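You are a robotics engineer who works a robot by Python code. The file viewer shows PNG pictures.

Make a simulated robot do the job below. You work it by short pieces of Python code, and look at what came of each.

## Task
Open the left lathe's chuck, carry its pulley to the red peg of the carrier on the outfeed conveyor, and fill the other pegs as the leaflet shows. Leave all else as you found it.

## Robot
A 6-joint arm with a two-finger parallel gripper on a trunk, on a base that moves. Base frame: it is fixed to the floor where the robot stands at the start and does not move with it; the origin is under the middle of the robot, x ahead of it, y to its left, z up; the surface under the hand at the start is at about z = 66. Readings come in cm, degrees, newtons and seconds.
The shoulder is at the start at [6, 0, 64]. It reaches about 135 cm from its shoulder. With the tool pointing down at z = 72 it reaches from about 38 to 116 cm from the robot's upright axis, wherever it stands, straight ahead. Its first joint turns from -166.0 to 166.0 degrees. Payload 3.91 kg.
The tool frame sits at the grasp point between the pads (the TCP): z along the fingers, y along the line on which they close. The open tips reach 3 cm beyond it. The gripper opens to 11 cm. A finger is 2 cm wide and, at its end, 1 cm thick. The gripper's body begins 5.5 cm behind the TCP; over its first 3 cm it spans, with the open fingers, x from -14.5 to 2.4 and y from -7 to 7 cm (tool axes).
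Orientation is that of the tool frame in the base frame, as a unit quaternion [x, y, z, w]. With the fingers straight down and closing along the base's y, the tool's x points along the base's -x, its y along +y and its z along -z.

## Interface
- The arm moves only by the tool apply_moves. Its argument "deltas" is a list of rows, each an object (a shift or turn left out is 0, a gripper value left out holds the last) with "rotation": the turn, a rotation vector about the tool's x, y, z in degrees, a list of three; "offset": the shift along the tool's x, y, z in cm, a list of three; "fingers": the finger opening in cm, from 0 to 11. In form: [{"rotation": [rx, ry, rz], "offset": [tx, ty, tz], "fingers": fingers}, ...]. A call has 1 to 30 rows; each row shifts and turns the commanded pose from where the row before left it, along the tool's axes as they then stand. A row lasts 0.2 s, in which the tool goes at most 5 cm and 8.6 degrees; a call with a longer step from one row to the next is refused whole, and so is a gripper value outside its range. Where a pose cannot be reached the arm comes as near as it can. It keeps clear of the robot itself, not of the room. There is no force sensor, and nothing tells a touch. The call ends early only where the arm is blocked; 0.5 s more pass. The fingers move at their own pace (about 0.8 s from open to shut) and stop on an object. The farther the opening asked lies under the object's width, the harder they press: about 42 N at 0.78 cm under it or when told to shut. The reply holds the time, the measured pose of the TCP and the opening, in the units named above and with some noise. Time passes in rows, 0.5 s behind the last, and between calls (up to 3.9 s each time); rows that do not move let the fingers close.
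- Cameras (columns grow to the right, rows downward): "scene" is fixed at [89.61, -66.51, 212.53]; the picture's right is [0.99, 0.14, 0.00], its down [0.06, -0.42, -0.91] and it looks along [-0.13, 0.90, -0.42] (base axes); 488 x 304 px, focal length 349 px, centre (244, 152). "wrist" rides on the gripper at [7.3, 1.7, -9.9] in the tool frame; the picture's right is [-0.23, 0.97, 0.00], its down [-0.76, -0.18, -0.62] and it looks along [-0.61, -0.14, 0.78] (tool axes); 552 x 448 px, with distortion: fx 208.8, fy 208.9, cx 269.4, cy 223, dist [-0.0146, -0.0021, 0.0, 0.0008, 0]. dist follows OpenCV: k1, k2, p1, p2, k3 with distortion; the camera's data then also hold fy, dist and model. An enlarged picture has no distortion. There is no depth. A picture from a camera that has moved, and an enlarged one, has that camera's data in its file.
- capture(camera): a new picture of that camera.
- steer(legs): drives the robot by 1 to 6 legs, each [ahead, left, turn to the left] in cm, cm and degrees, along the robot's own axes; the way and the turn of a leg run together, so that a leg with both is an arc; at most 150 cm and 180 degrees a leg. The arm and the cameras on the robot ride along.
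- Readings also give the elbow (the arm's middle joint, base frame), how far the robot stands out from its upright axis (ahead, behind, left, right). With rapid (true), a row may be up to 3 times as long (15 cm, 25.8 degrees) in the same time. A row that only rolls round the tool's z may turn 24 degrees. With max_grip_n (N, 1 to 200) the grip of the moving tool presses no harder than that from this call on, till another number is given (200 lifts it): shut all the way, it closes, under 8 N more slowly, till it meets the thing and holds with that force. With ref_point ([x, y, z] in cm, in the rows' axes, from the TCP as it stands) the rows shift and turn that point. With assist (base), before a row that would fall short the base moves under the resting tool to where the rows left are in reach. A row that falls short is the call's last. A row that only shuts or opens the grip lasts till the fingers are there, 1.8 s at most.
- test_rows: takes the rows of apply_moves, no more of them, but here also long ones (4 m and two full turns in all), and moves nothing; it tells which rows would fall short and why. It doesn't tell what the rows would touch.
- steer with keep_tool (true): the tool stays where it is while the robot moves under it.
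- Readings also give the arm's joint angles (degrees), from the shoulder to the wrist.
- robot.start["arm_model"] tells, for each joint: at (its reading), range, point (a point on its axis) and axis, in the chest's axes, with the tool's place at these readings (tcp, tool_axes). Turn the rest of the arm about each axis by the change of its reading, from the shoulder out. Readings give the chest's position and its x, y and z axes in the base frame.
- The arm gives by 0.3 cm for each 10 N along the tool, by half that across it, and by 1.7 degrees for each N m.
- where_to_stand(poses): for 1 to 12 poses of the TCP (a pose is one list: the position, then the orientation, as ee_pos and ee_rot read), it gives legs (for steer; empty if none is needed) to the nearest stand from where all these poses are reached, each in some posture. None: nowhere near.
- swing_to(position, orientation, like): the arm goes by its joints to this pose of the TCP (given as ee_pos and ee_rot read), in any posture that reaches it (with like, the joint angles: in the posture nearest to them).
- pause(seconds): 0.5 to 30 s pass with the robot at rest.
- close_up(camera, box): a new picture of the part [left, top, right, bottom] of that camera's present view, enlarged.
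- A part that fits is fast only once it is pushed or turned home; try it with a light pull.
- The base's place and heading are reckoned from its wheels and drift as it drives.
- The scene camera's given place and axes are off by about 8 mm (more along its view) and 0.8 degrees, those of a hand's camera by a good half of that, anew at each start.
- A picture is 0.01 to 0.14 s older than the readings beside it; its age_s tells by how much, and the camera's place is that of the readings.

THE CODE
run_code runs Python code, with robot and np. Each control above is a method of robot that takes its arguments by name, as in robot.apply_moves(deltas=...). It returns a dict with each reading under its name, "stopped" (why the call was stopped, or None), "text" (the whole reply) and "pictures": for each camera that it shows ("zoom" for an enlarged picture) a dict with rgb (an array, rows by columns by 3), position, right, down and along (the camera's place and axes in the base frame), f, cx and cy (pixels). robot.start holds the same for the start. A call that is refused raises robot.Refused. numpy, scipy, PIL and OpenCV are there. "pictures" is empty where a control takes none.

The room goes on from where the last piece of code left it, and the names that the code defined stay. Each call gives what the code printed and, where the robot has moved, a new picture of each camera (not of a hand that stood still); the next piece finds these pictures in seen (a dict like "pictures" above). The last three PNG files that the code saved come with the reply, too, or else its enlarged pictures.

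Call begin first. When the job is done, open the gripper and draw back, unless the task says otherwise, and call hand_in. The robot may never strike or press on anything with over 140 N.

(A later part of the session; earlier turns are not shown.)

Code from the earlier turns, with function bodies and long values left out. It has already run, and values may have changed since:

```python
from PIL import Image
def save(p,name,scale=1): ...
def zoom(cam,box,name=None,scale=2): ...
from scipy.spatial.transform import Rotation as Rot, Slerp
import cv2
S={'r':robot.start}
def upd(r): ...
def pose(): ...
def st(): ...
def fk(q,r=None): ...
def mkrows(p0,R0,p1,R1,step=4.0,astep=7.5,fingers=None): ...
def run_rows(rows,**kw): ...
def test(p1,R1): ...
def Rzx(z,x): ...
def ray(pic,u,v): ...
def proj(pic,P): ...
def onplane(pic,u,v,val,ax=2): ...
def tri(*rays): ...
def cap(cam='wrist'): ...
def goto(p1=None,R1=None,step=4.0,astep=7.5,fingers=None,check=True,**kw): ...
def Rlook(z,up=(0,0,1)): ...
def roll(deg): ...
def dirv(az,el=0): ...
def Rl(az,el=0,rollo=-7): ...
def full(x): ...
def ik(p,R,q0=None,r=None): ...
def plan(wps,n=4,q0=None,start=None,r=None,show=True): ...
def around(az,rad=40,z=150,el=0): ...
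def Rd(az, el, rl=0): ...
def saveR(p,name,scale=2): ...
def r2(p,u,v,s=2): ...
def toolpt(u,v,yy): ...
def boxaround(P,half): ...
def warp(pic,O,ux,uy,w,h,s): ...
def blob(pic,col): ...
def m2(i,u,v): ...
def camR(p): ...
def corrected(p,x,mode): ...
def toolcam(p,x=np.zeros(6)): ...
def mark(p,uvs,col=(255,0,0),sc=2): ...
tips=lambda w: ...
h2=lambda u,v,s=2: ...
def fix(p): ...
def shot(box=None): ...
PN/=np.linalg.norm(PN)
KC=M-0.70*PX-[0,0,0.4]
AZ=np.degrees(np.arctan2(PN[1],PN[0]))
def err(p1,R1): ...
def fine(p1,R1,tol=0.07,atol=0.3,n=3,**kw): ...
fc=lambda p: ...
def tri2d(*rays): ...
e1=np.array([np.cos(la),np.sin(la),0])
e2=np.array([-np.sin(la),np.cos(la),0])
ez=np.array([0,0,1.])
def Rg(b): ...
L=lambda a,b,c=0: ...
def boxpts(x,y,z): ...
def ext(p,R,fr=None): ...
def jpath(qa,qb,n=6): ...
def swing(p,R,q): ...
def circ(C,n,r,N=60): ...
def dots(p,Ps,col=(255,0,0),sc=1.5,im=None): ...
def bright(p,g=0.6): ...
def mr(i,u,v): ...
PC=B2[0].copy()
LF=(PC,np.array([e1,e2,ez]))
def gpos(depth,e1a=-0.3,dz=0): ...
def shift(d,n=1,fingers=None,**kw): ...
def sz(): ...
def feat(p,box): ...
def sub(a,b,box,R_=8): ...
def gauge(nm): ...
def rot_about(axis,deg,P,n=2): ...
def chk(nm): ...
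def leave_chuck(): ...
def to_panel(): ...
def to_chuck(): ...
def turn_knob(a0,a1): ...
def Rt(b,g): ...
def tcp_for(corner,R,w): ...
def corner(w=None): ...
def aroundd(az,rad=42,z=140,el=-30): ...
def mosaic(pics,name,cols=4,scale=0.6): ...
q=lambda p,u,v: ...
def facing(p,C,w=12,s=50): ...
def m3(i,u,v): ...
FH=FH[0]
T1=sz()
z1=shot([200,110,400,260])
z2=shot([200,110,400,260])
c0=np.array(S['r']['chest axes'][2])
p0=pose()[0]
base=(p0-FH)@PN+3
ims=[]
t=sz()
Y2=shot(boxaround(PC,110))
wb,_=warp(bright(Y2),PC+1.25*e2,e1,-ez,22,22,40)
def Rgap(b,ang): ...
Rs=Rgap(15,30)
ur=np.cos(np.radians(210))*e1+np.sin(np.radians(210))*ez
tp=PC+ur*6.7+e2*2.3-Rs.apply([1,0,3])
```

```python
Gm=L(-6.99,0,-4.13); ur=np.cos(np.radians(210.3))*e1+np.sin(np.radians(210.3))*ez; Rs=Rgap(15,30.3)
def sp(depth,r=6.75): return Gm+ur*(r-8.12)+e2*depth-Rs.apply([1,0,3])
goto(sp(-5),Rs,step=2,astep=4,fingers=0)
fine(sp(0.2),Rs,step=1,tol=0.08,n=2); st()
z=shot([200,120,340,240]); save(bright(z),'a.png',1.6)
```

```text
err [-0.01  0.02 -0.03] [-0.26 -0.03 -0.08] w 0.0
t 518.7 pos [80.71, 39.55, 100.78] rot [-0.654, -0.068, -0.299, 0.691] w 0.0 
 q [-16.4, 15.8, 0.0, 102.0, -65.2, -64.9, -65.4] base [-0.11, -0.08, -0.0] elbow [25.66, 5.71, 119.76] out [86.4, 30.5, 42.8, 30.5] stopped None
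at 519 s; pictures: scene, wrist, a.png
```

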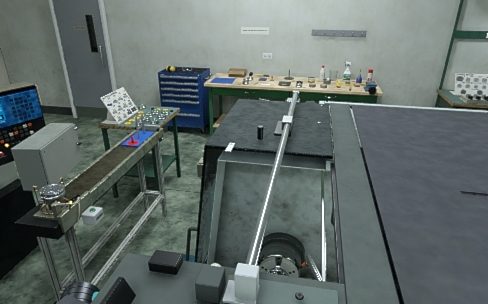

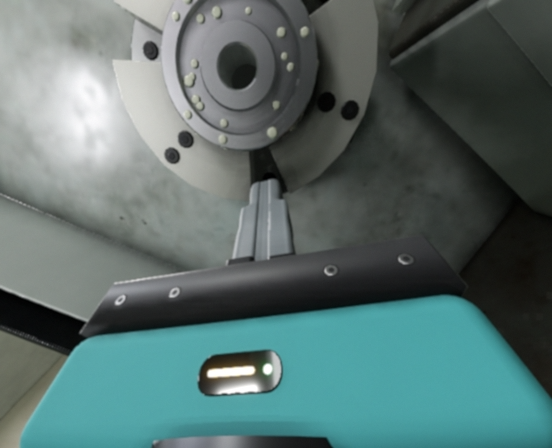

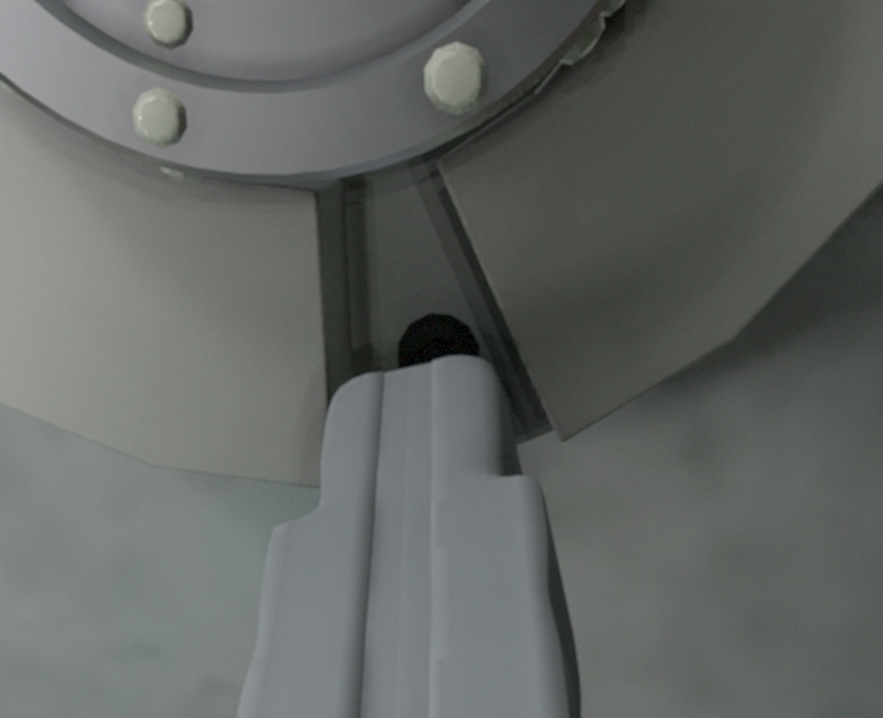

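```python
def onpl(p,u,v,P0,n,s=1):
    o,d=r2(p,u,v,s); return o+d*((P0-o)@n)/(d@n)
p,R=pose(); yy=R.apply([0,1,0])
E=[onpl(z,u,v,PC+1.2*e2,e2,1.6) for u,v in[(316,192),(328,400),(440,165),(563,440)]]
for e in E: print('r %.2f y %.2f'%((e-PC)@ur,(e-p)@yy))
f=lambda a,b,r:((a-p)@yy)+((b-a)@yy)*(r-(a-PC)@ur)/((b-a)@ur)
off=(f(E[0],E[1],6.75)+f(E[2],E[3],6.75))/2; print('off',off,'width',f(E[2],E[3],6.75)-f(E[0],E[1],6.75))
shift(yy*off,1); pA=pose()[0]
for i in range(4):
    shift(e2*0.5,1); print((pose()[0]-pA)@e2)
    if 0.5*(i+1)-(pose()[0]-pA)@e2>0.3: break
else:
    T1=sz(); za=shot([200,120,340,240])
    for w in(0.9,1.2,1.6):
        upd(robot.apply_moves(deltas=[{'fingers':w}])); upd(robot.pause(seconds=0.7)); t=sz()
        print(w,S['r']['width'],'R',sub(T1,t,(350,180,445,236),20),'L',sub(T1,t,(22,122,92,186),20),'drops',sub(T1,t,(270,205,305,236),20))
    zb=shot([200,120,340,240]); mosaic([bright(za),bright(zb)],'a.png',2,1.1)
```

```text
r 4.59 y -0.82
r 7.03 y -1.31
r 4.62 y 0.68
r 8.14 y 1.48
off -0.04406480157591308 width 2.420315579401362
0.50528947637478
1.197869982394313
1.6435749278523932
2.171941114730952
0.9 0.64 R [0.14 0.24] L [ 0.17 -0.27] drops [0.07 0.02]
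1.2 0.75 R [0.25 0.71] L [ 0.24 -0.7 ] drops [0.08 0.13]
1.6 0.94 R [0.28 1.1 ] L [ 0.33 -1.03] drops [0.02 0.26]
at 536 s; pictures: scene, wrist, a.png
```

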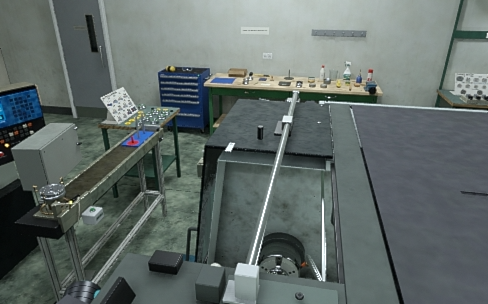

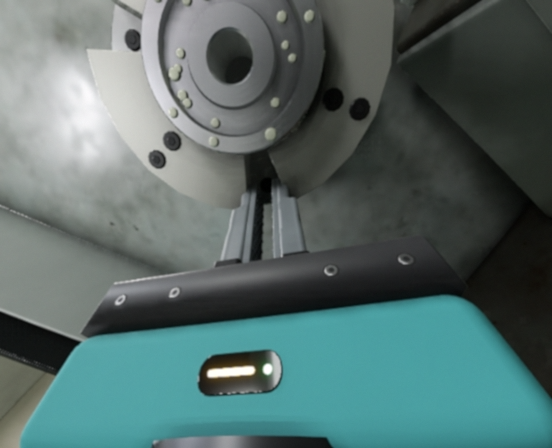

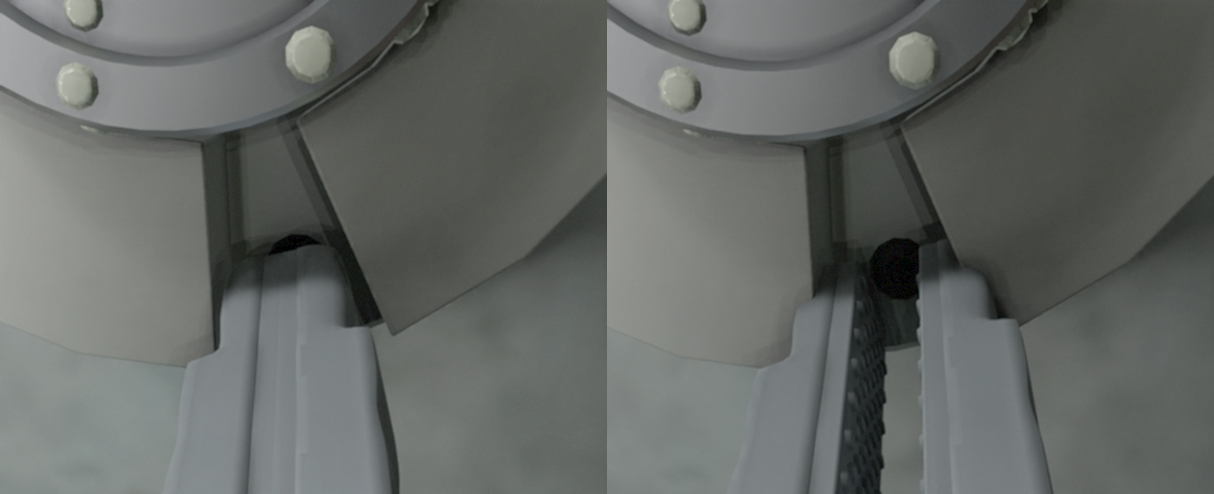

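```python
upd(robot.apply_moves(deltas=[{'fingers':0}])); shift(-e2*3,3); shift(-e2*4,2)
def Rp(b,roll,camup=True):
    # B finger toward the door side (raised by roll); hand leans toward B by b degrees
    uB=-np.cos(np.radians(roll))*e1+np.sin(np.radians(roll))*ez
    z=np.cos(np.radians(b))*e2-np.sin(np.radians(b))*uB
    x=np.cross(e2,uB); x=x*np.sign(x[2])*(1 if camup else -1)
    return Rzx(z,x),uB
bar=np.array([[a,b_,c_] for a in(3.5,4.5) for b_ in np.arange(-20.2,-29,-0.5) for c_ in(-1.9,-0.9,0.2)]+[[3.0,b_,c_] for b_ in np.arange(-28,-33,-.5) for c_ in np.arange(-2,4.8,.5)])
barW=PC+bar@LF[1]
def wristclear(p,R,q0):
    q_,e=ik(p,R,q0); pts=fk(q_)[2]; c=pts[5]; ax=np.cross(pts[5]-pts[4],R.apply([0,0,1])); ax/=np.linalg.norm(ax)
    d=barW-c; h=np.abs(d@ax); rr=np.linalg.norm(d-np.outer(d@ax,ax),axis=1)
    return np.hypot(np.maximum(h-5.2,0),np.maximum(rr-5.0,0)).min(),q_
for b in(0,3,5):
  for roll in(-20,0,20,40):
    R,uB=Rp(b,roll); p=PC+uB*2.5+e2*1.0-R.apply([0,0,3]); a1,q_=wristclear(p,R,[-15,15,0,100,-65,-70,-100]); a2,_=wristclear(p-e2*3,R,q_)
    print(b,roll,round(a1,2),round(a2,2),q_.round())
print(Rp(3,0,False)[0].as_matrix(), ik(PC-e1*2.5-e2*2,Rp(3,0,False)[0],[-15,15,0,100,-65,-70,60]))
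```

```text
0 -20 0.17 0.0 [ -14.   22.    0.   86.  -84.  -73. -129.]
0 0 0.62 0.0 [ -14.   22.    0.   86.  -84.  -73. -109.]
0 20 0.77 0.0 [-14.  22.   0.  85. -85. -73. -88.]
0 40 0.59 0.0 [-14.  22.   0.  84. -85. -73. -67.]
3 -20 1.01 0.51 [ -14.   21.    0.   88.  -82.  -70. -131.]
3 0 1.75 0.81 [ -14.   21.    0.   87.  -83.  -70. -109.]
3 20 2.0 0.78 [-14.  21.   0.  86. -85. -69. -88.]
3 40 1.72 0.67 [-14.  21.   0.  84. -86. -70. -66.]
5 -20 1.54 1.15 [ -14.   21.    0.   89.  -80.  -69. -132.]
5 0 2.49 1.54 [ -14.   20.    0.   88.  -82.  -67. -110.]
5 20 2.82 1.55 [-14.  20.   0.  87. -85. -67. -88.]
5 40 2.46 1.41 [-14.  20.   0.  85. -87. -68. -65.]
[[ 0.   -0.99  0.13]
 [ 0.    0.13  0.99]
 [-1.    0.    0.  ]] (array([-14.08,  20.94,   0.  ,  87.08, -82.97, -69.55,  70.6 ]), np.float64(5.4804521261873135e-14))
at 540 s; pictures: scene, wrist
```

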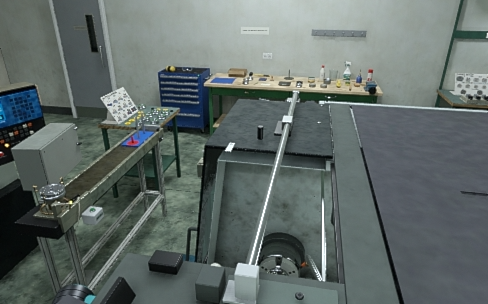

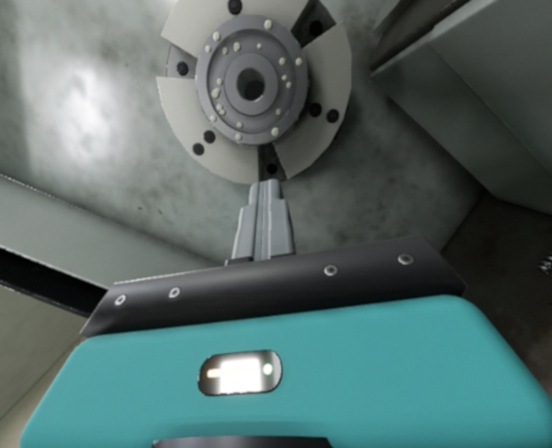

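```python
st()
print(PC,e1,e2)
p=cap('wrist'); save(p['rgb'] if isinstance(p,dict) else p,'w.png') if False else None
```

```text
t 540.2 pos [80.14, 34.47, 100.74] rot [-0.657, -0.067, -0.3, 0.689] w 0.0 
 q [-12.5, 14.1, 0.0, 104.2, -67.6, -67.9, -64.4] base [-0.11, -0.08, -0.0] elbow [24.86, 4.1, 120.36] out [85.9, 30.5, 37.6, 30.5] stopped None
[ 88.18  41.43 105.07] [ 1.   -0.08  0.  ] [0.08 1.   0.  ]
at 540 s; pictures: none, as the robot has not moved
```

```python
a=cap('scene'); b=cap('wrist')
from PIL import Image
Image.fromarray(a['rgb']).resize((976,608),Image.LANCZOS).save('s.png')
Image.fromarray(b['rgb']).resize((1104,896),Image.LANCZOS).save('w.png')
```

```text
at 540 s; pictures: s.png, w.png
```

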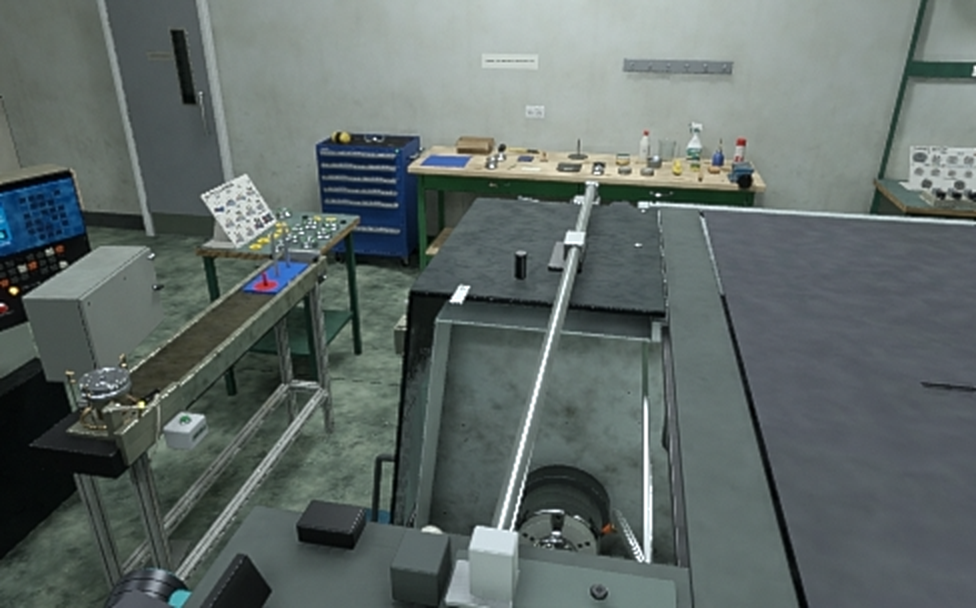

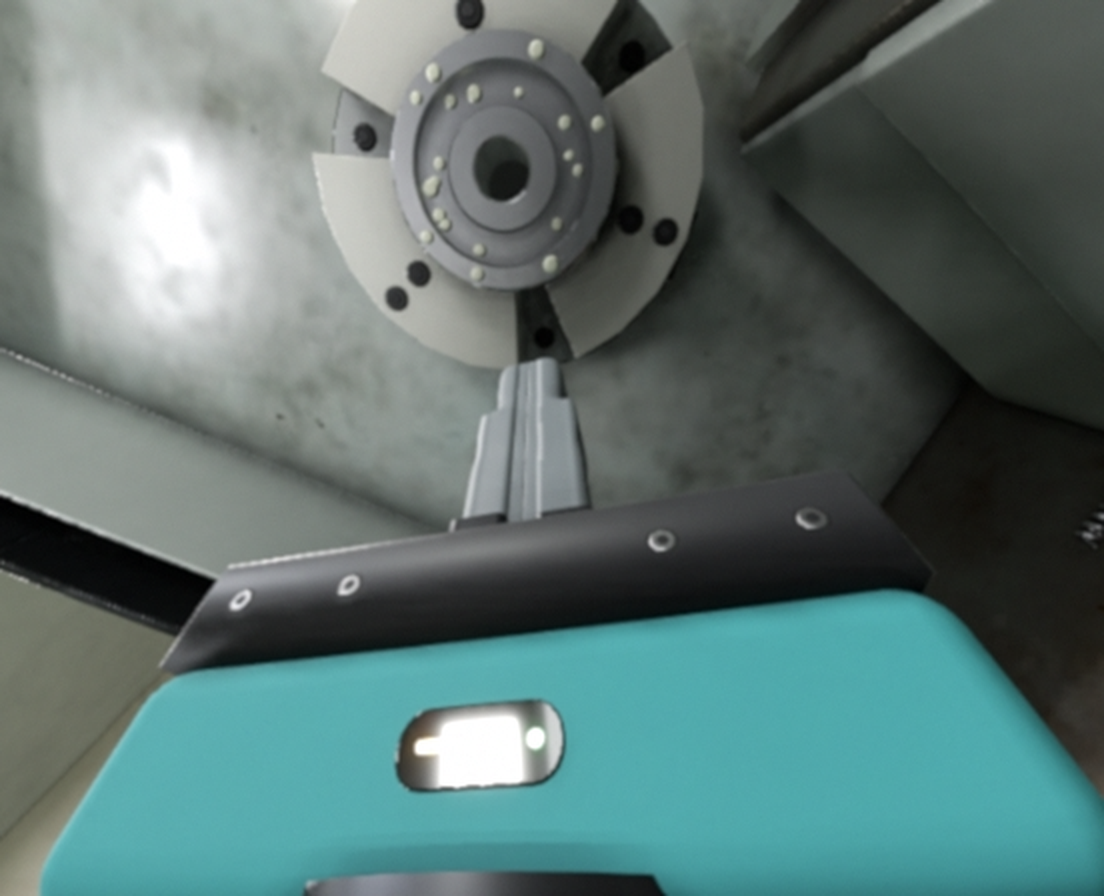

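```python
RP,uB=Rp(4,20)
zP=RP.apply([0,0,1]); yP=RP.apply([0,1,0]); sB=np.sign(yP@uB)
print('sB',sB)
def pp(depth,w=4.5,off=0.0):
    # tip centre of finger A on the axis at given depth
    tipA=PC+e2*depth+uB*off
    return tipA-RP.apply([0,-sB*(w/2+0.5),3])
q0=S['r']['joint angles']
for d in [-3,-2,-1,0,1]:
    c,q_=wristclear(pp(d),RP,q0); print(d,round(c,2),q_.round(0),ext(pp(d),RP,LF))
print((pose()[0]-PC)@LF[1].T,(pp(-2)-PC)@LF[1].T)
p0,R0=pose()
for s in np.linspace(0,1,6):
    R=R0*Rot.from_rotvec((R0.inv()*RP).as_rotvec()*s); print(s,wristclear(p0+(pp(-1.5)-p0)*s,R,q0)[0])
```

```text
sB -1.0
-3 1.1 [-12.  19.   0.  88. -85. -71. -88.] {'fing': ([-9.8, -11.8, -2.3], [4.0, -2.3, 4.4]), 'body': ([-11.3, -17.3, -4.5], [4.2, -10.8, 5.9]), 'cam': ([-1.6, -19.3, 5.7], [3.2, -15.3, 10.4]), 'box': ([-13.8, -21.6, -15.1], [-1.5, -10.9, -5.4])}
-2 1.46 [-12.  19.   0.  88. -85. -70. -88.] {'fing': ([-9.8, -10.8, -2.3], [4.0, -1.3, 4.4]), 'body': ([-11.3, -16.3, -4.5], [4.2, -9.8, 5.9]), 'cam': ([-1.6, -18.3, 5.7], [3.2, -14.3, 10.4]), 'box': ([-13.8, -20.6, -15.1], [-1.5, -9.9, -5.4])}
-1 1.95 [-13.  20.   0.  87. -85. -69. -88.] {'fing': ([-9.8, -9.8, -2.3], [4.0, -0.3, 4.4]), 'body': ([-11.3, -15.3, -4.5], [4.2, -8.8, 5.9]), 'cam': ([-1.6, -17.3, 5.7], [3.2, -13.3, 10.4]), 'box': ([-13.8, -19.6, -15.1], [-1.5, -8.9, -5.4])}
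0 2.55 [-14.  20.   0.  87. -85. -69. -88.] {'fing': ([-9.8, -8.8, -2.3], [4.0, 0.7, 4.4]), 'body': ([-11.3, -14.3, -4.5], [4.2, -7.8, 5.9]), 'cam': ([-1.6, -16.3, 5.7], [3.2, -12.3, 10.4]), 'box': ([-13.8, -18.6, -15.1], [-1.5, -7.9, -5.4])}
1 2.65 [-14.  20.   0.  87. -84. -68. -88.] {'fing': ([-9.8, -7.8, -2.3], [4.0, 1.7, 4.4]), 'body': ([-11.3, -13.3, -4.5], [4.2, -6.8, 5.9]), 'cam': ([-1.6, -15.3, 5.7], [3.2, -11.3, 10.4]), 'box': ([-13.8, -17.6, -15.1], [-1.5, -6.9, -5.4])}
[-7.47 -7.57 -4.33] [-2.77 -4.8   1.01]
0.0 8.749159048422852
0.2 6.64269938856516
0.4 4.915306773273715
0.6000000000000001 3.538400771171311
0.8 2.4039991465421306
1.0 1.6941081912696472
at 540 s; pictures: none, as the robot has not moved
```

```python
goto(pp(-1.5)+uB*2.0,RP,step=1.5,astep=3,fingers=4.5)
fine(pp(-1.0),RP,step=0.5); st()
z=shot(boxaround(PC,70))
im=dots(z,np.vstack([circ(PC,e2,1.1),circ(PC,e2,4.5)]),sc=2)
p,R=pose(); w=S['r']['width']
tips=np.array([[x,s*(w/2+y),3] for s in(-1,1) for x in (-1,1) for y in (0,1)])
im=dots(z,p+R.apply(tips),col=(0,255,0),sc=2,im=im)
Image.fromarray(im).save('a.png')
```

```text
err [-0.09  0.02 -0.08] [0.13 0.31 0.09] w 4.52
t 547.4 pos [85.21, 37.84, 106.16] rot [0.614, 0.369, 0.443, -0.54] w 4.52 
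 q [-13.0, 19.4, 0.0, 87.3, -85.0, -69.2, -88.0] base [-0.11, -0.08, -0.0] elbow [29.15, 5.5, 118.26] out [90.5, 30.5, 41.3, 30.5] stopped None
at 547 s; pictures: scene, wrist, a.png
```

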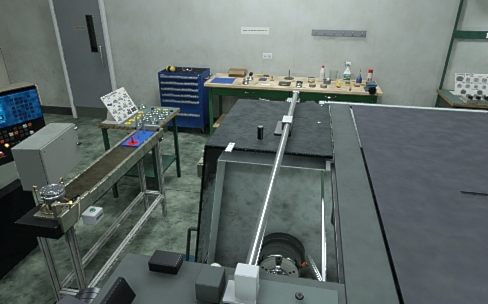

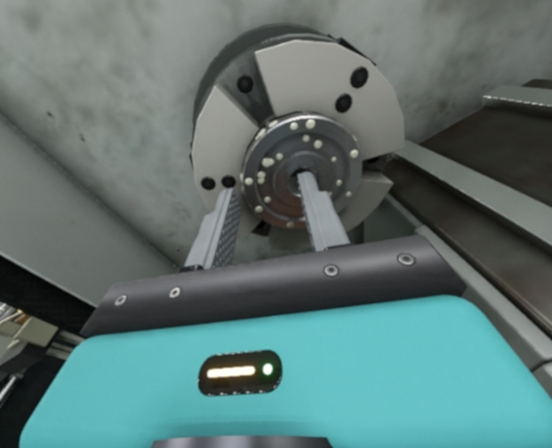

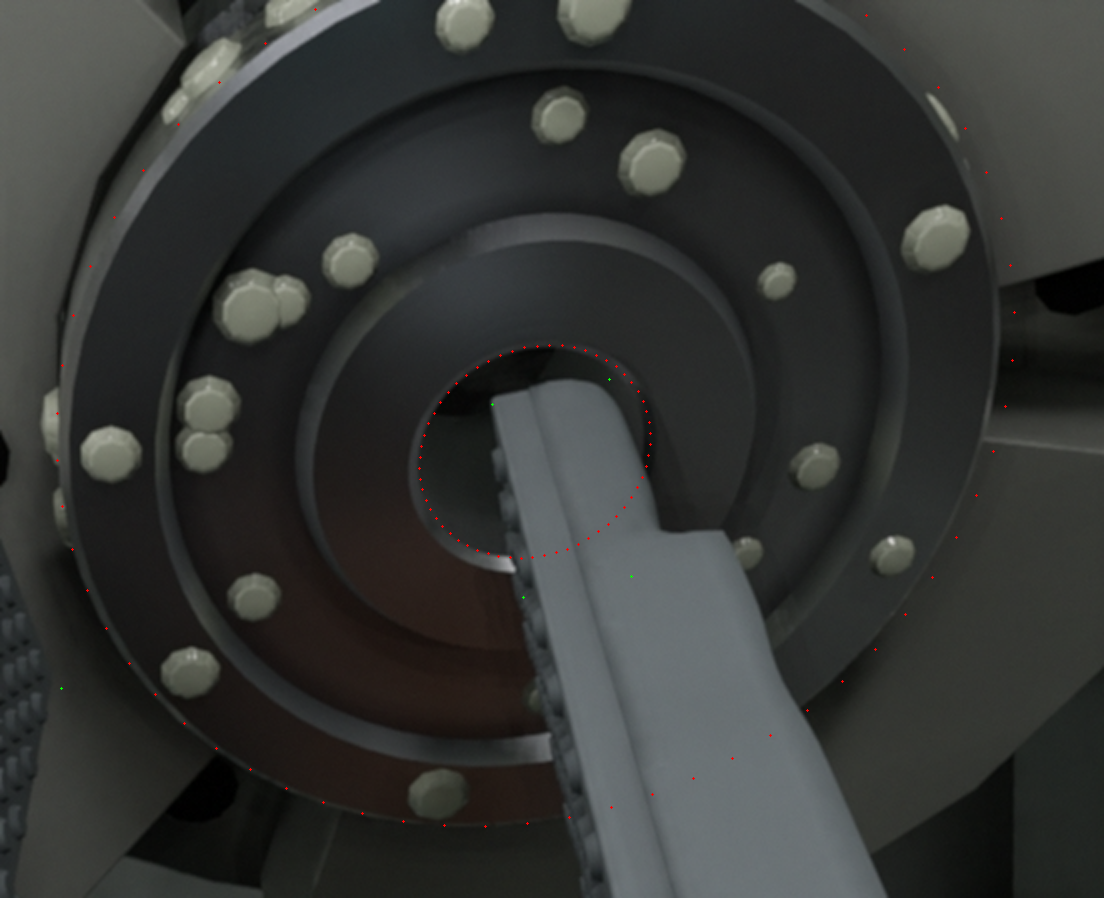

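```python
def tipA():
    p,R=pose(); w=S['r']['width']; return (p+R.apply([0,-sB*(w/2+0.5),3])-PC)@LF[1].T
def view(nm='a.png',half=70):
    z=shot(boxaround(PC,half))
    im=dots(z,np.vstack([circ(PC,e2,1.1),circ(PC,e2,4.5)]),sc=2)
    p,R=pose(); w=S['r']['width']
    tips=np.array([[x,s*(w/2+y),3] for s in(-1,1) for x in (-1,1) for y in (0,1)])
    im=dots(z,p+R.apply(tips),col=(0,255,0),sc=2,im=im)
    Image.fromarray(im).save(nm); return z
print(tipA())
shift(e2*0.7,2); print(tipA(),S['r']['chest axes'][2])
view('a.png')
for i in range(3):
    shift(e2*0.25,1); print(tipA(),S['r']['chest axes'][2],S['r']['width'],S['r']['stopped'])
view('b.png')
```

```text
[ 0.11 -1.02  0.09]
[ 0.03 -0.23  0.01] [0.0045, 0.001, 1.0]
[ 0.19 -0.19 -0.14] [0.0045, 0.0007, 1.0] 4.52 None
[ 0.2  -0.19 -0.14] [0.0045, 0.0004, 1.0] 4.52 None
[ 0.17 -0.19 -0.13] [0.0043, 0.0, 1.0] 4.45 None
at 550 s; pictures: scene, wrist, a.png, b.png
```

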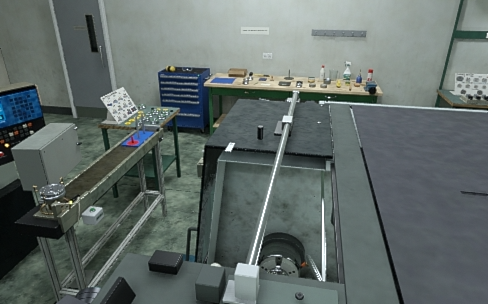

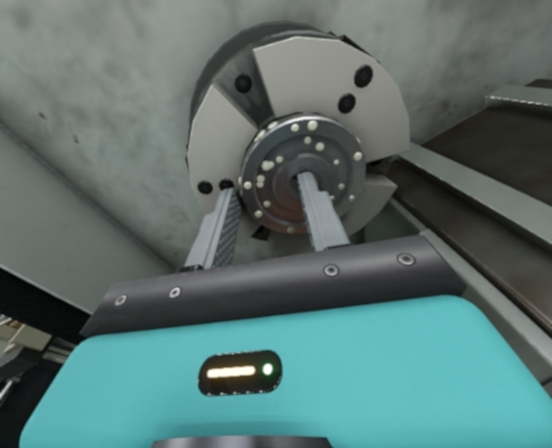

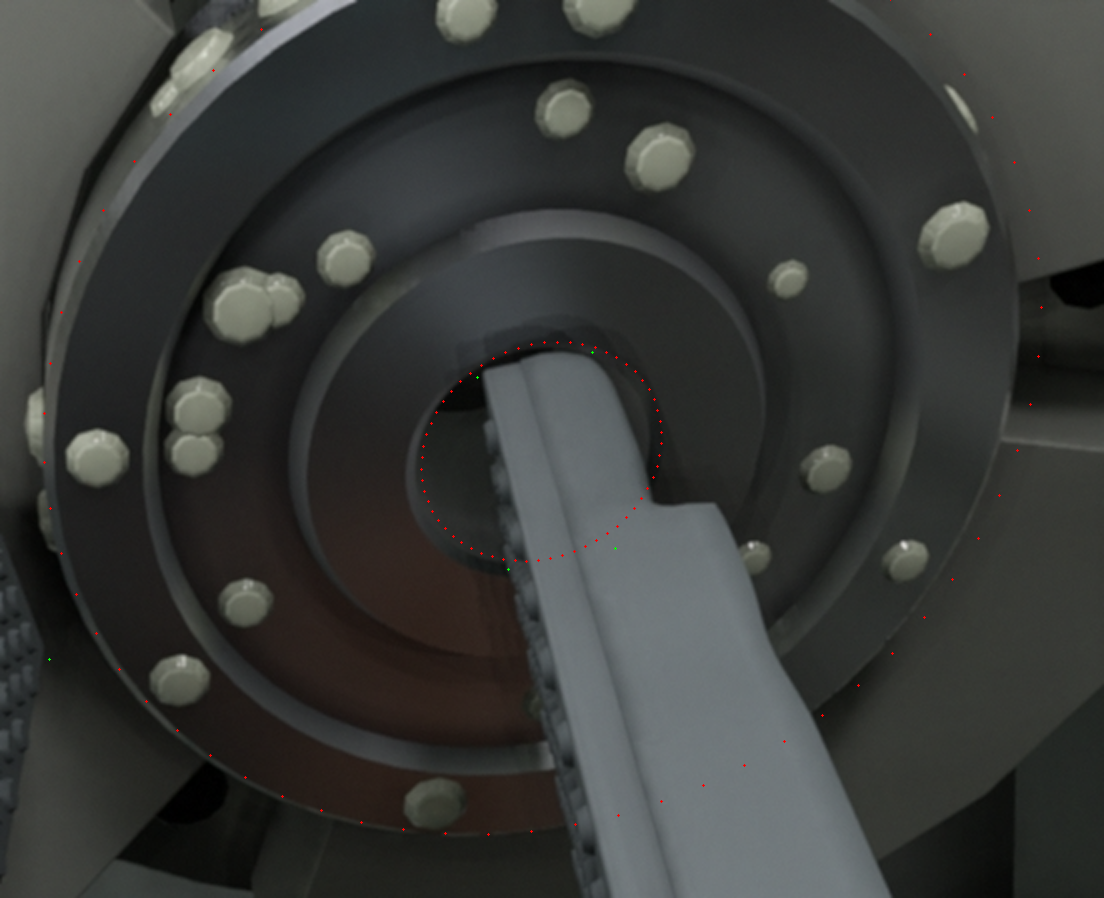

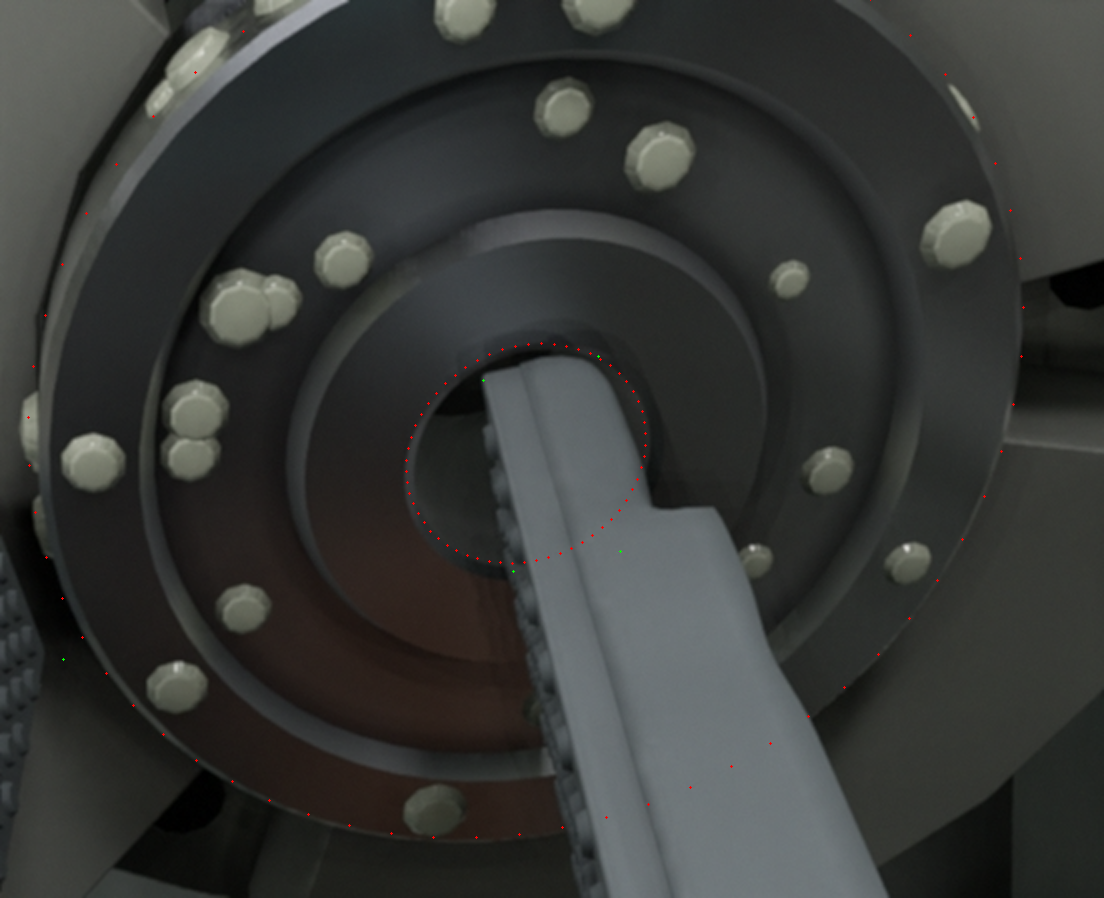

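```python
shift(-e2*1.0,2); print(tipA(),S['r']['chest axes'][2],S['r']['width'])
view('a.png',45)
xP=RP.apply([1,0,0])
print(uB@LF[1].T,xP@LF[1].T)
```

```text
[ 0.1  -0.51 -0.06] [0.0045, 0.001, 1.0] 4.45
[-0.94  0.    0.34] [0.34 0.   0.94]
at 551 s; pictures: scene, wrist, a.png
```

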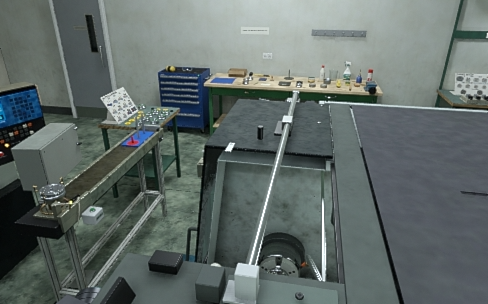

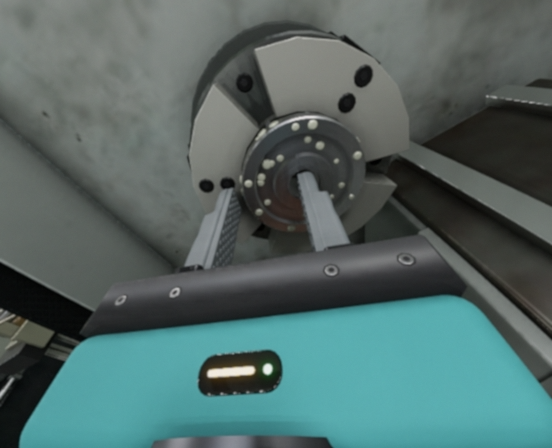

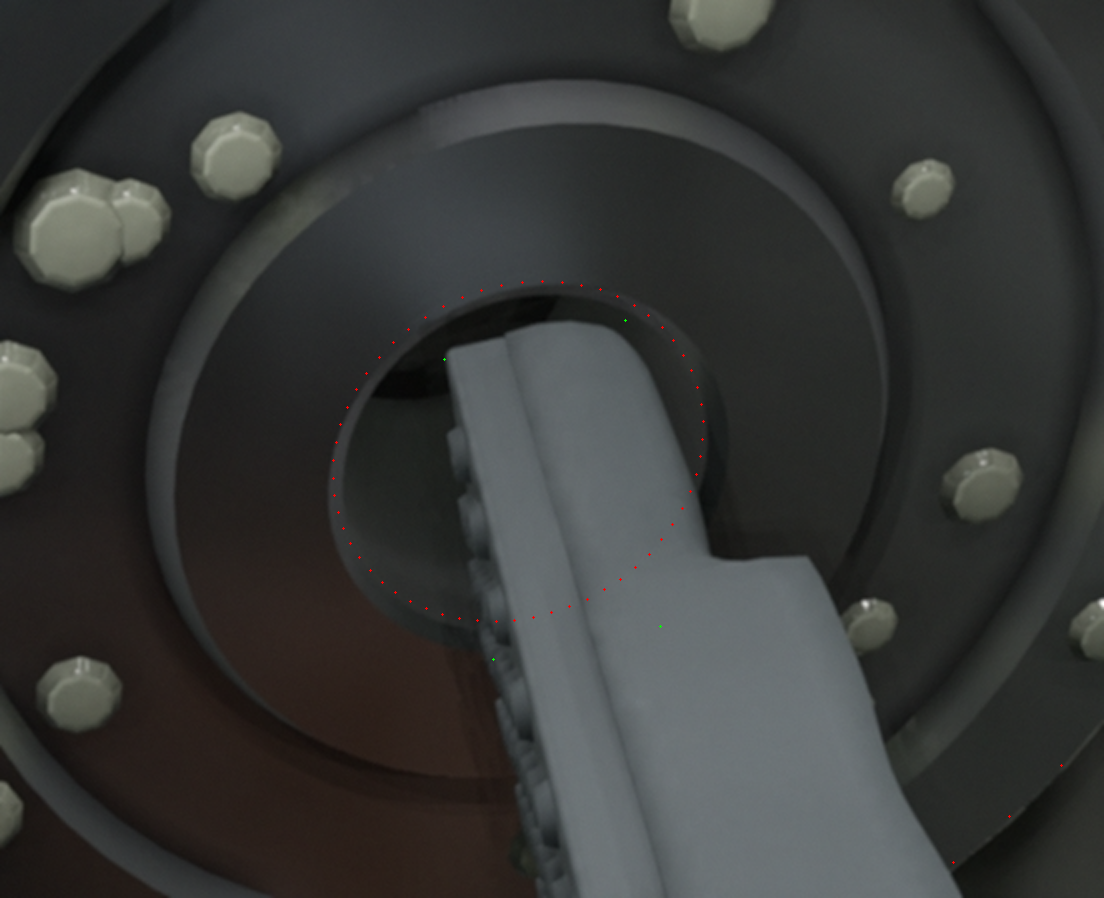

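```python
def rel():
    # warp on the face plane, centred on finger A's axis, x right = -uB, y down = -xP
    z=shot([255,120,365,209]); p,R=pose(); w=S['r']['width']
    t=p+R.apply([0,-sB*(w/2+0.5),3]); t=t-e2*((t-PC)@e2)
    im,_=warp(z,t,-uB,-xP,5,5,100)
    return im
def ann(im):
    im=im.copy()
    cv2.circle(im,(250,250),110,(255,0,0),1); cv2.rectangle(im,(200,150),(300,350),(0,255,0),1); return im
shift(uB*0.07-xP*0.06,1); print(tipA())
ims=[ann(rel())]
shift(e2*0.3,1); print(tipA(),S['r']['chest axes'][2],S['r']['width']); ims.append(ann(rel()))
shift(e2*0.35,1); print(tipA(),S['r']['chest axes'][2],S['r']['width']); ims.append(ann(rel()))
mosaic([ (255*(i/255.)**0.6).astype(np.uint8) for i in ims],'a.png',3,1)
```

```text
[ 0.07 -0.55 -0.11]
[ 0.01 -0.3  -0.04] [0.0045, 0.001, 1.0] 4.45
[ 0.02 -0.27 -0.18] [0.0044, 0.0006, 1.0] 4.48
at 552 s; pictures: scene, wrist, a.png
```

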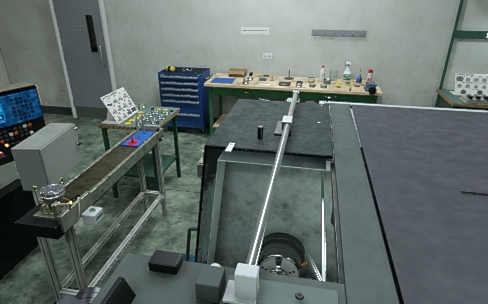

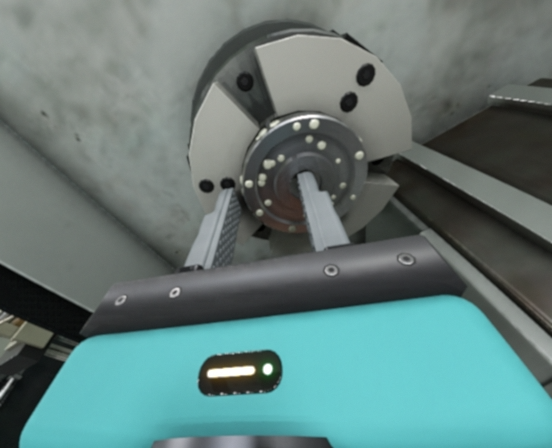

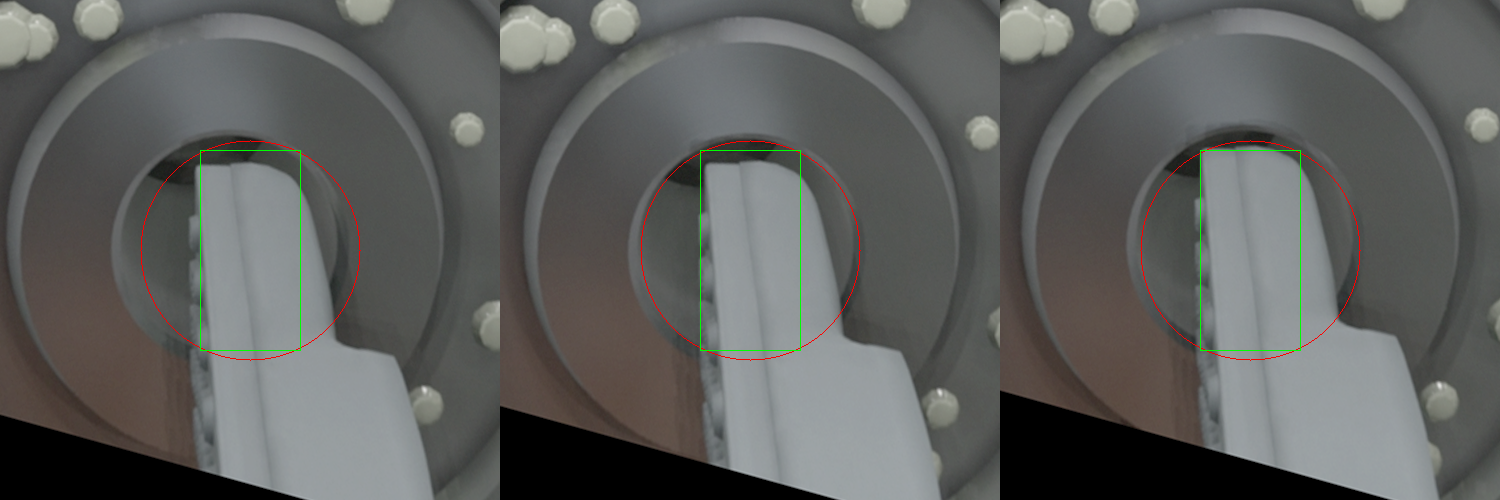

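```python
ims=[]
def probe(du,dx,push=0.45):
    shift(-e2*push+uB*du*0+xP*0,1)
    shift(uB*du+xP*dx,1)
    shift(e2*push,2); print(tipA(),S['r']['chest axes'][2],S['r']['width']); ims.append(ann(rel()))
    return tipA()[1]>0
for du,dx in [(0.03,0.08),(0.0,0.06),(0.07,-0.05)]:
    if probe(du,dx): break
mosaic([ (255*(i/255.)**0.6).astype(np.uint8) for i in ims],'a.png',3,1)
```

```text
[ 0.03 -0.3  -0.05] [0.0045, 0.0006, 1.0] 4.5
[ 0.07 -0.22  0.05] [0.0044, 0.0006, 1.0] 4.47
[ 0.   -0.24  0.29] [0.0044, 0.0006, 1.0] 4.45
at 559 s; pictures: scene, wrist, a.png
```

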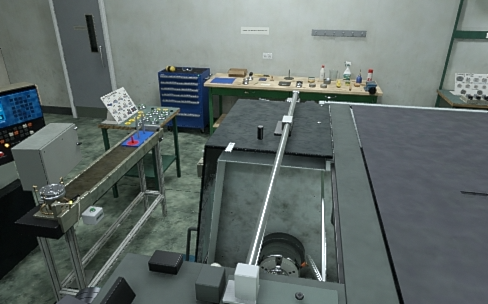

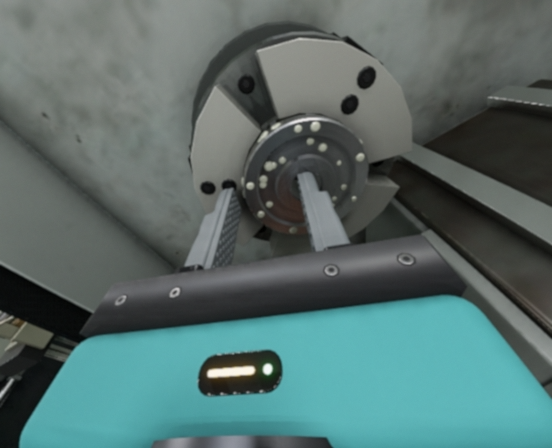

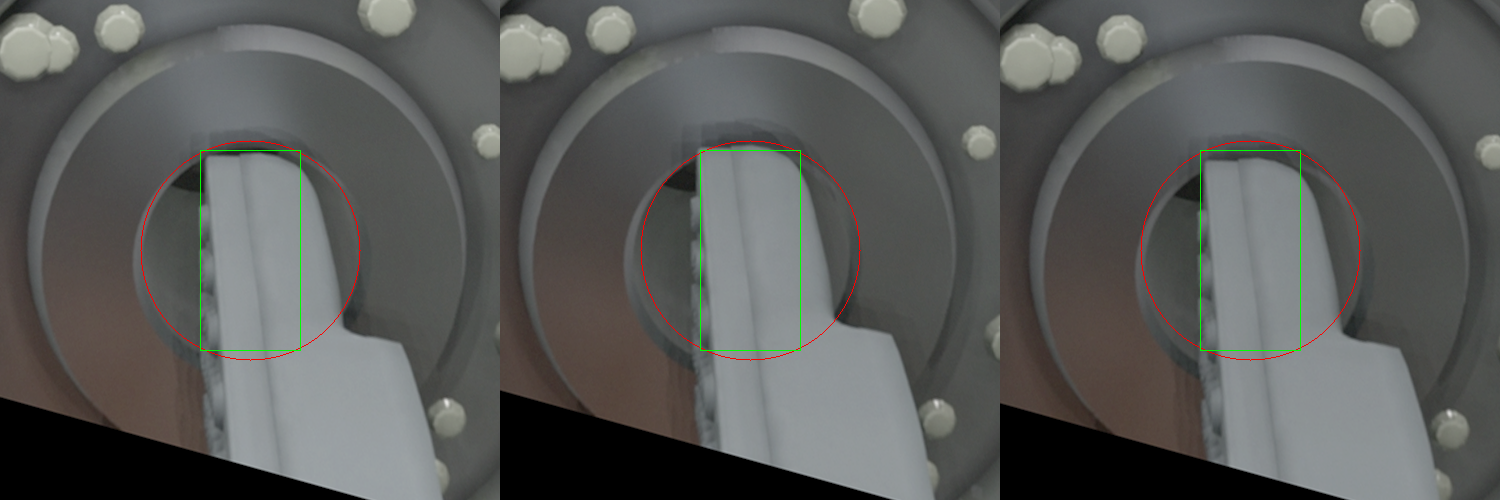

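```python
nT=RP.inv().apply(e2); uT=RP.inv().apply(uB); xT=RP.inv().apply(xP)
def toolpic(z):
    p,R=z['ee'],z['eR']; q=dict(z)
    q['position']=R.inv().apply(np.array(z['position'])-p)
    for k in ['right','down','along']: q[k]=R.inv().apply(z[k])
    return q
def rel2(dz=3.12):
    z=toolpic(shot([245,115,375,220])); w=S['r']['width']
    t=np.array([0,-sB*(w/2+0.5),dz])
    im,_=warp(z,t,-uT,-xT,6,6,100); return im
def borec(im):
    # centre from the hub's outer edge, upper half
    g=cv2.GaussianBlur(cv2.cvtColor(im,cv2.COLOR_RGB2GRAY).astype(np.float32),(0,0),1.2)
    gx,gy=cv2.Sobel(g,cv2.CV_32F,1,0),cv2.Sobel(g,cv2.CV_32F,0,1)
    th=np.radians(np.linspace(150,370,120)); best=[]
    for r in range(200,232,1):
        for cx in range(260,341,2):
            X=(cx+r*np.cos(th))[None,:]+0*np.arange(260,341,2)[:,None]; Y=np.arange(260,341,2)[:,None]+r*np.sin(th)[None,:]
            xi,yi=X.round().astype(int),Y.round().astype(int)
            s=np.minimum(np.abs(gx[yi,xi]*np.cos(th)+gy[yi,xi]*np.sin(th)),12).mean(1)
            j=s.argmax(); best.append((s[j],r,cx,260+2*j))
    best.sort(reverse=True); return best[:4]
im=rel2(); print(borec(im))
i2=(255*(im/255.)**0.6).astype(np.uint8); cv2.rectangle(i2,(250,200),(350,400),(0,255,0),1)
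s,r,cx,cy=borec(im)[0]; cv2.circle(i2,(cx,cy),r,(255,0,0),1); cv2.circle(i2,(cx,cy),110,(255,0,0),1)
Image.fromarray(i2).resize((1000,1000),Image.LANCZOS).save('a.png')
```

```text
[(np.float64(11.633874348808138), 219, 296, np.int64(300)), (np.float64(11.631943469476239), 217, 298, np.int64(300)), (np.float64(11.630541193500319), 218, 296, np.int64(298)), (np.float64(11.564144823737914), 217, 296, np.int64(298))]
at 559 s; pictures: a.png
```

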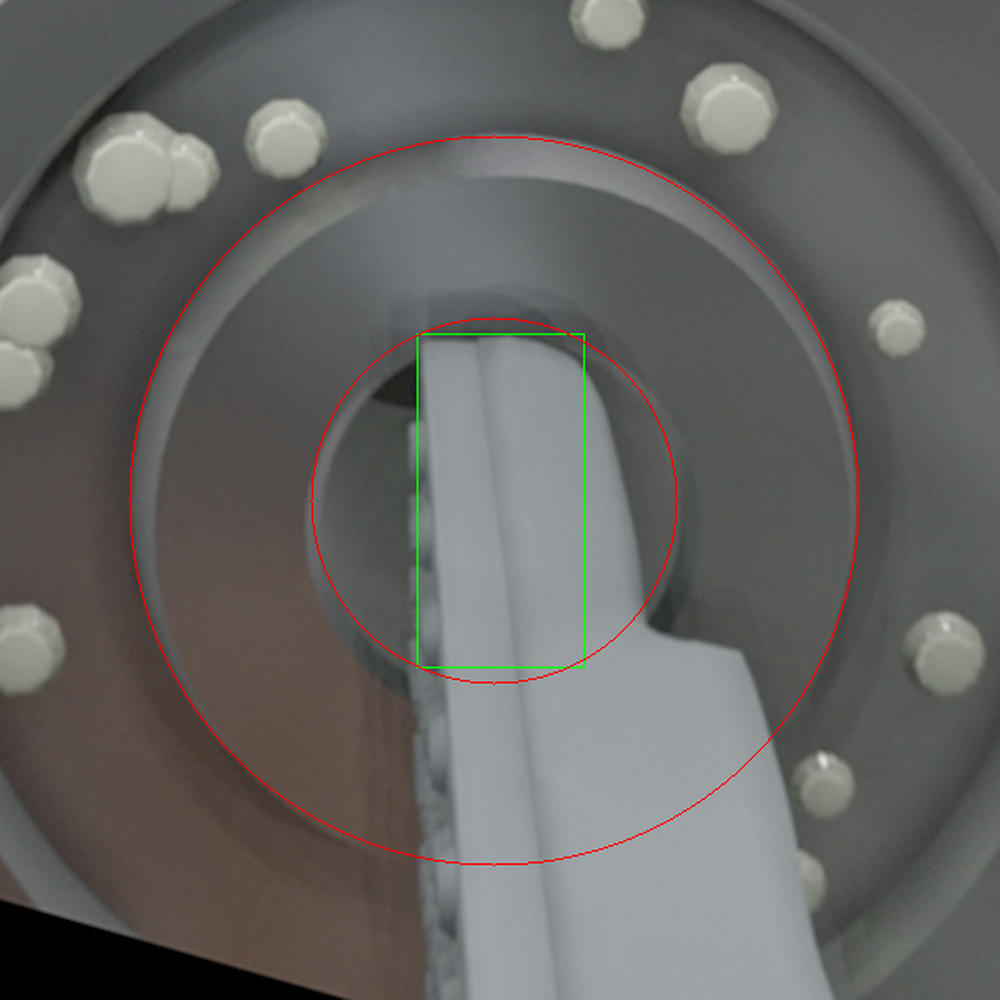

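```python
REF=im.copy(); REFOFF=np.array([0.015,0.153])
def boff():
    im=rel2()
    a=cv2.cvtColor(REF,cv2.COLOR_RGB2GRAY).astype(np.float32); b=cv2.cvtColor(im,cv2.COLOR_RGB2GRAY).astype(np.float32)
    out=[]
    for (x0,y0,x1,y1) in [(40,55,210,140),(395,35,475,105),(510,165,562,230),(150,85,470,165)]:
        T=a[y0:y1,x0:x1]; X0,Y0=max(0,x0-40),max(0,y0-40)
        M=cv2.matchTemplate(b[Y0:y1+40,X0:x1+40],T,cv2.TM_CCOEFF_NORMED); _,mx,_,(x,y)=cv2.minMaxLoc(M)
        out.append((X0+x-x0,Y0+y-y0))
    o=np.median(out,0)/100+REFOFF   # bore centre from the finger centre: (toward -uB, toward -xP) = finger offset (uB, xP)
    return o,im
def rep(nm=''):
    o,im=boff(); print(nm,'finger off (uB,xP)',o.round(3),'depth %.2f'%tipA()[1],S['r']['chest axes'][2][:2],S['r']['width']); return o
rep()
for i in range(9):
    shift(-xP*0.07,1); o=rep(i)
    if tipA()[1]>-0.03 or o[1]<-0.13: break
```

```text
finger off (uB,xP) [0.01 0.15] depth -0.24 [0.0044, 0.0006] 4.45
0 finger off (uB,xP) [-0.01  0.17] depth -0.24 [0.0044, 0.0005] 4.45
1 finger off (uB,xP) [-0.04  0.07] depth -0.22 [0.0044, 0.0004] 4.48
2 finger off (uB,xP) [ 0.05 -0.07] depth -0.20 [0.0046, 0.0004] 4.51
3 finger off (uB,xP) [ 0.05 -0.07] depth -0.22 [0.0046, 0.0004] 4.51
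4 finger off (uB,xP) [ 0.04 -0.08] depth -0.21 [0.0047, 0.0004] 4.52
5 finger off (uB,xP) [-0.12 -0.05] depth -0.17 [0.0047, 0.0004] 4.57
6 finger off (uB,xP) [-0.1  -0.02] depth -0.18 [0.0048, 0.0004] 4.54
7 finger off (uB,xP) [-0.09 -0.02] depth -0.18 [0.0047, 0.0004] 4.54
8 finger off (uB,xP) [-0.14 -0.  ] depth -0.17 [0.0046, 0.0003] 4.54
at 562 s; pictures: scene, wrist, 898_zoom.png, 900_zoom.png, 902_zoom.png
```

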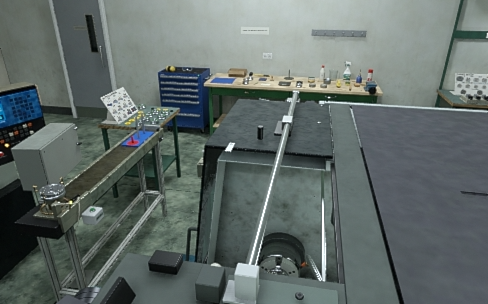

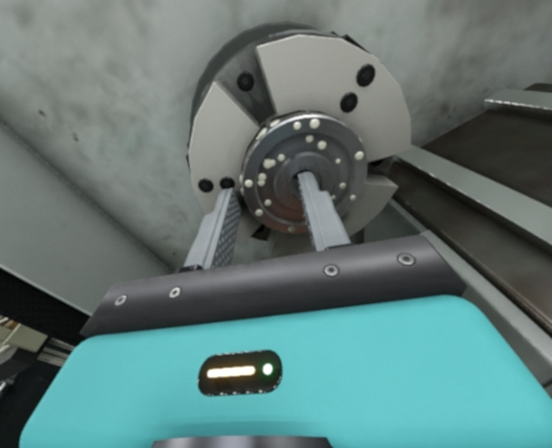

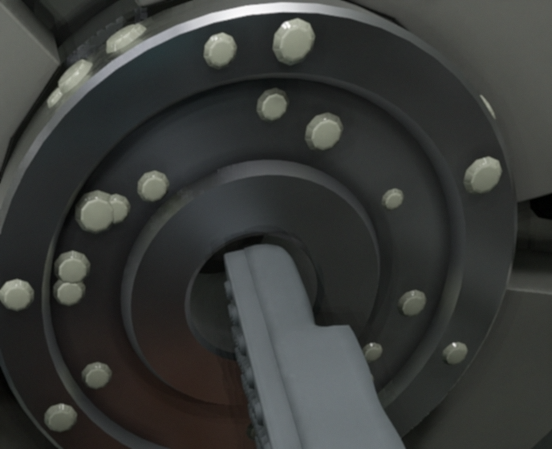

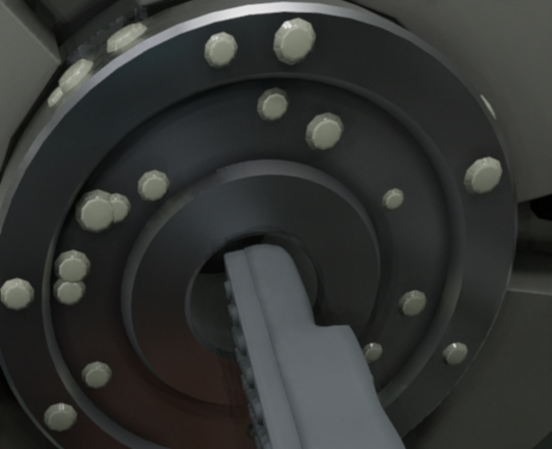

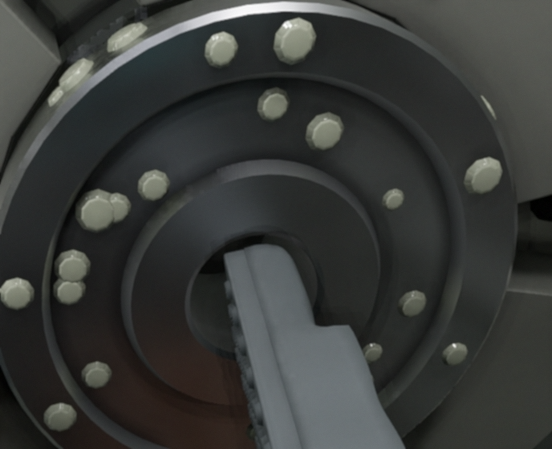

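```python
shift(xP*0.25,1); rep()
shift(xP*0.15,1); rep()
shift(e2*0.2,1); rep()
shift(e2*0.2,1); rep()
o,im=boff(); i2=(255*(im/255.)**0.6).astype(np.uint8); cv2.rectangle(i2,(250,200),(350,400),(0,255,0),1); Image.fromarray(i2).resize((1000,1000),Image.LANCZOS).save('a.png')
```

```text
finger off (uB,xP) [-0.14 -0.01] depth -0.19 [0.0046, 0.0003] 4.54
 finger off (uB,xP) [-0.1  -0.03] depth -0.19 [0.0048, 0.0004] 4.54
 finger off (uB,xP) [-0.02  0.01] depth -0.23 [0.0047, 0.0001] 4.49
 finger off (uB,xP) [-0.05 -0.  ] depth -0.24 [0.0047, -0.0001] 4.54
at 564 s; pictures: scene, wrist, a.png
```

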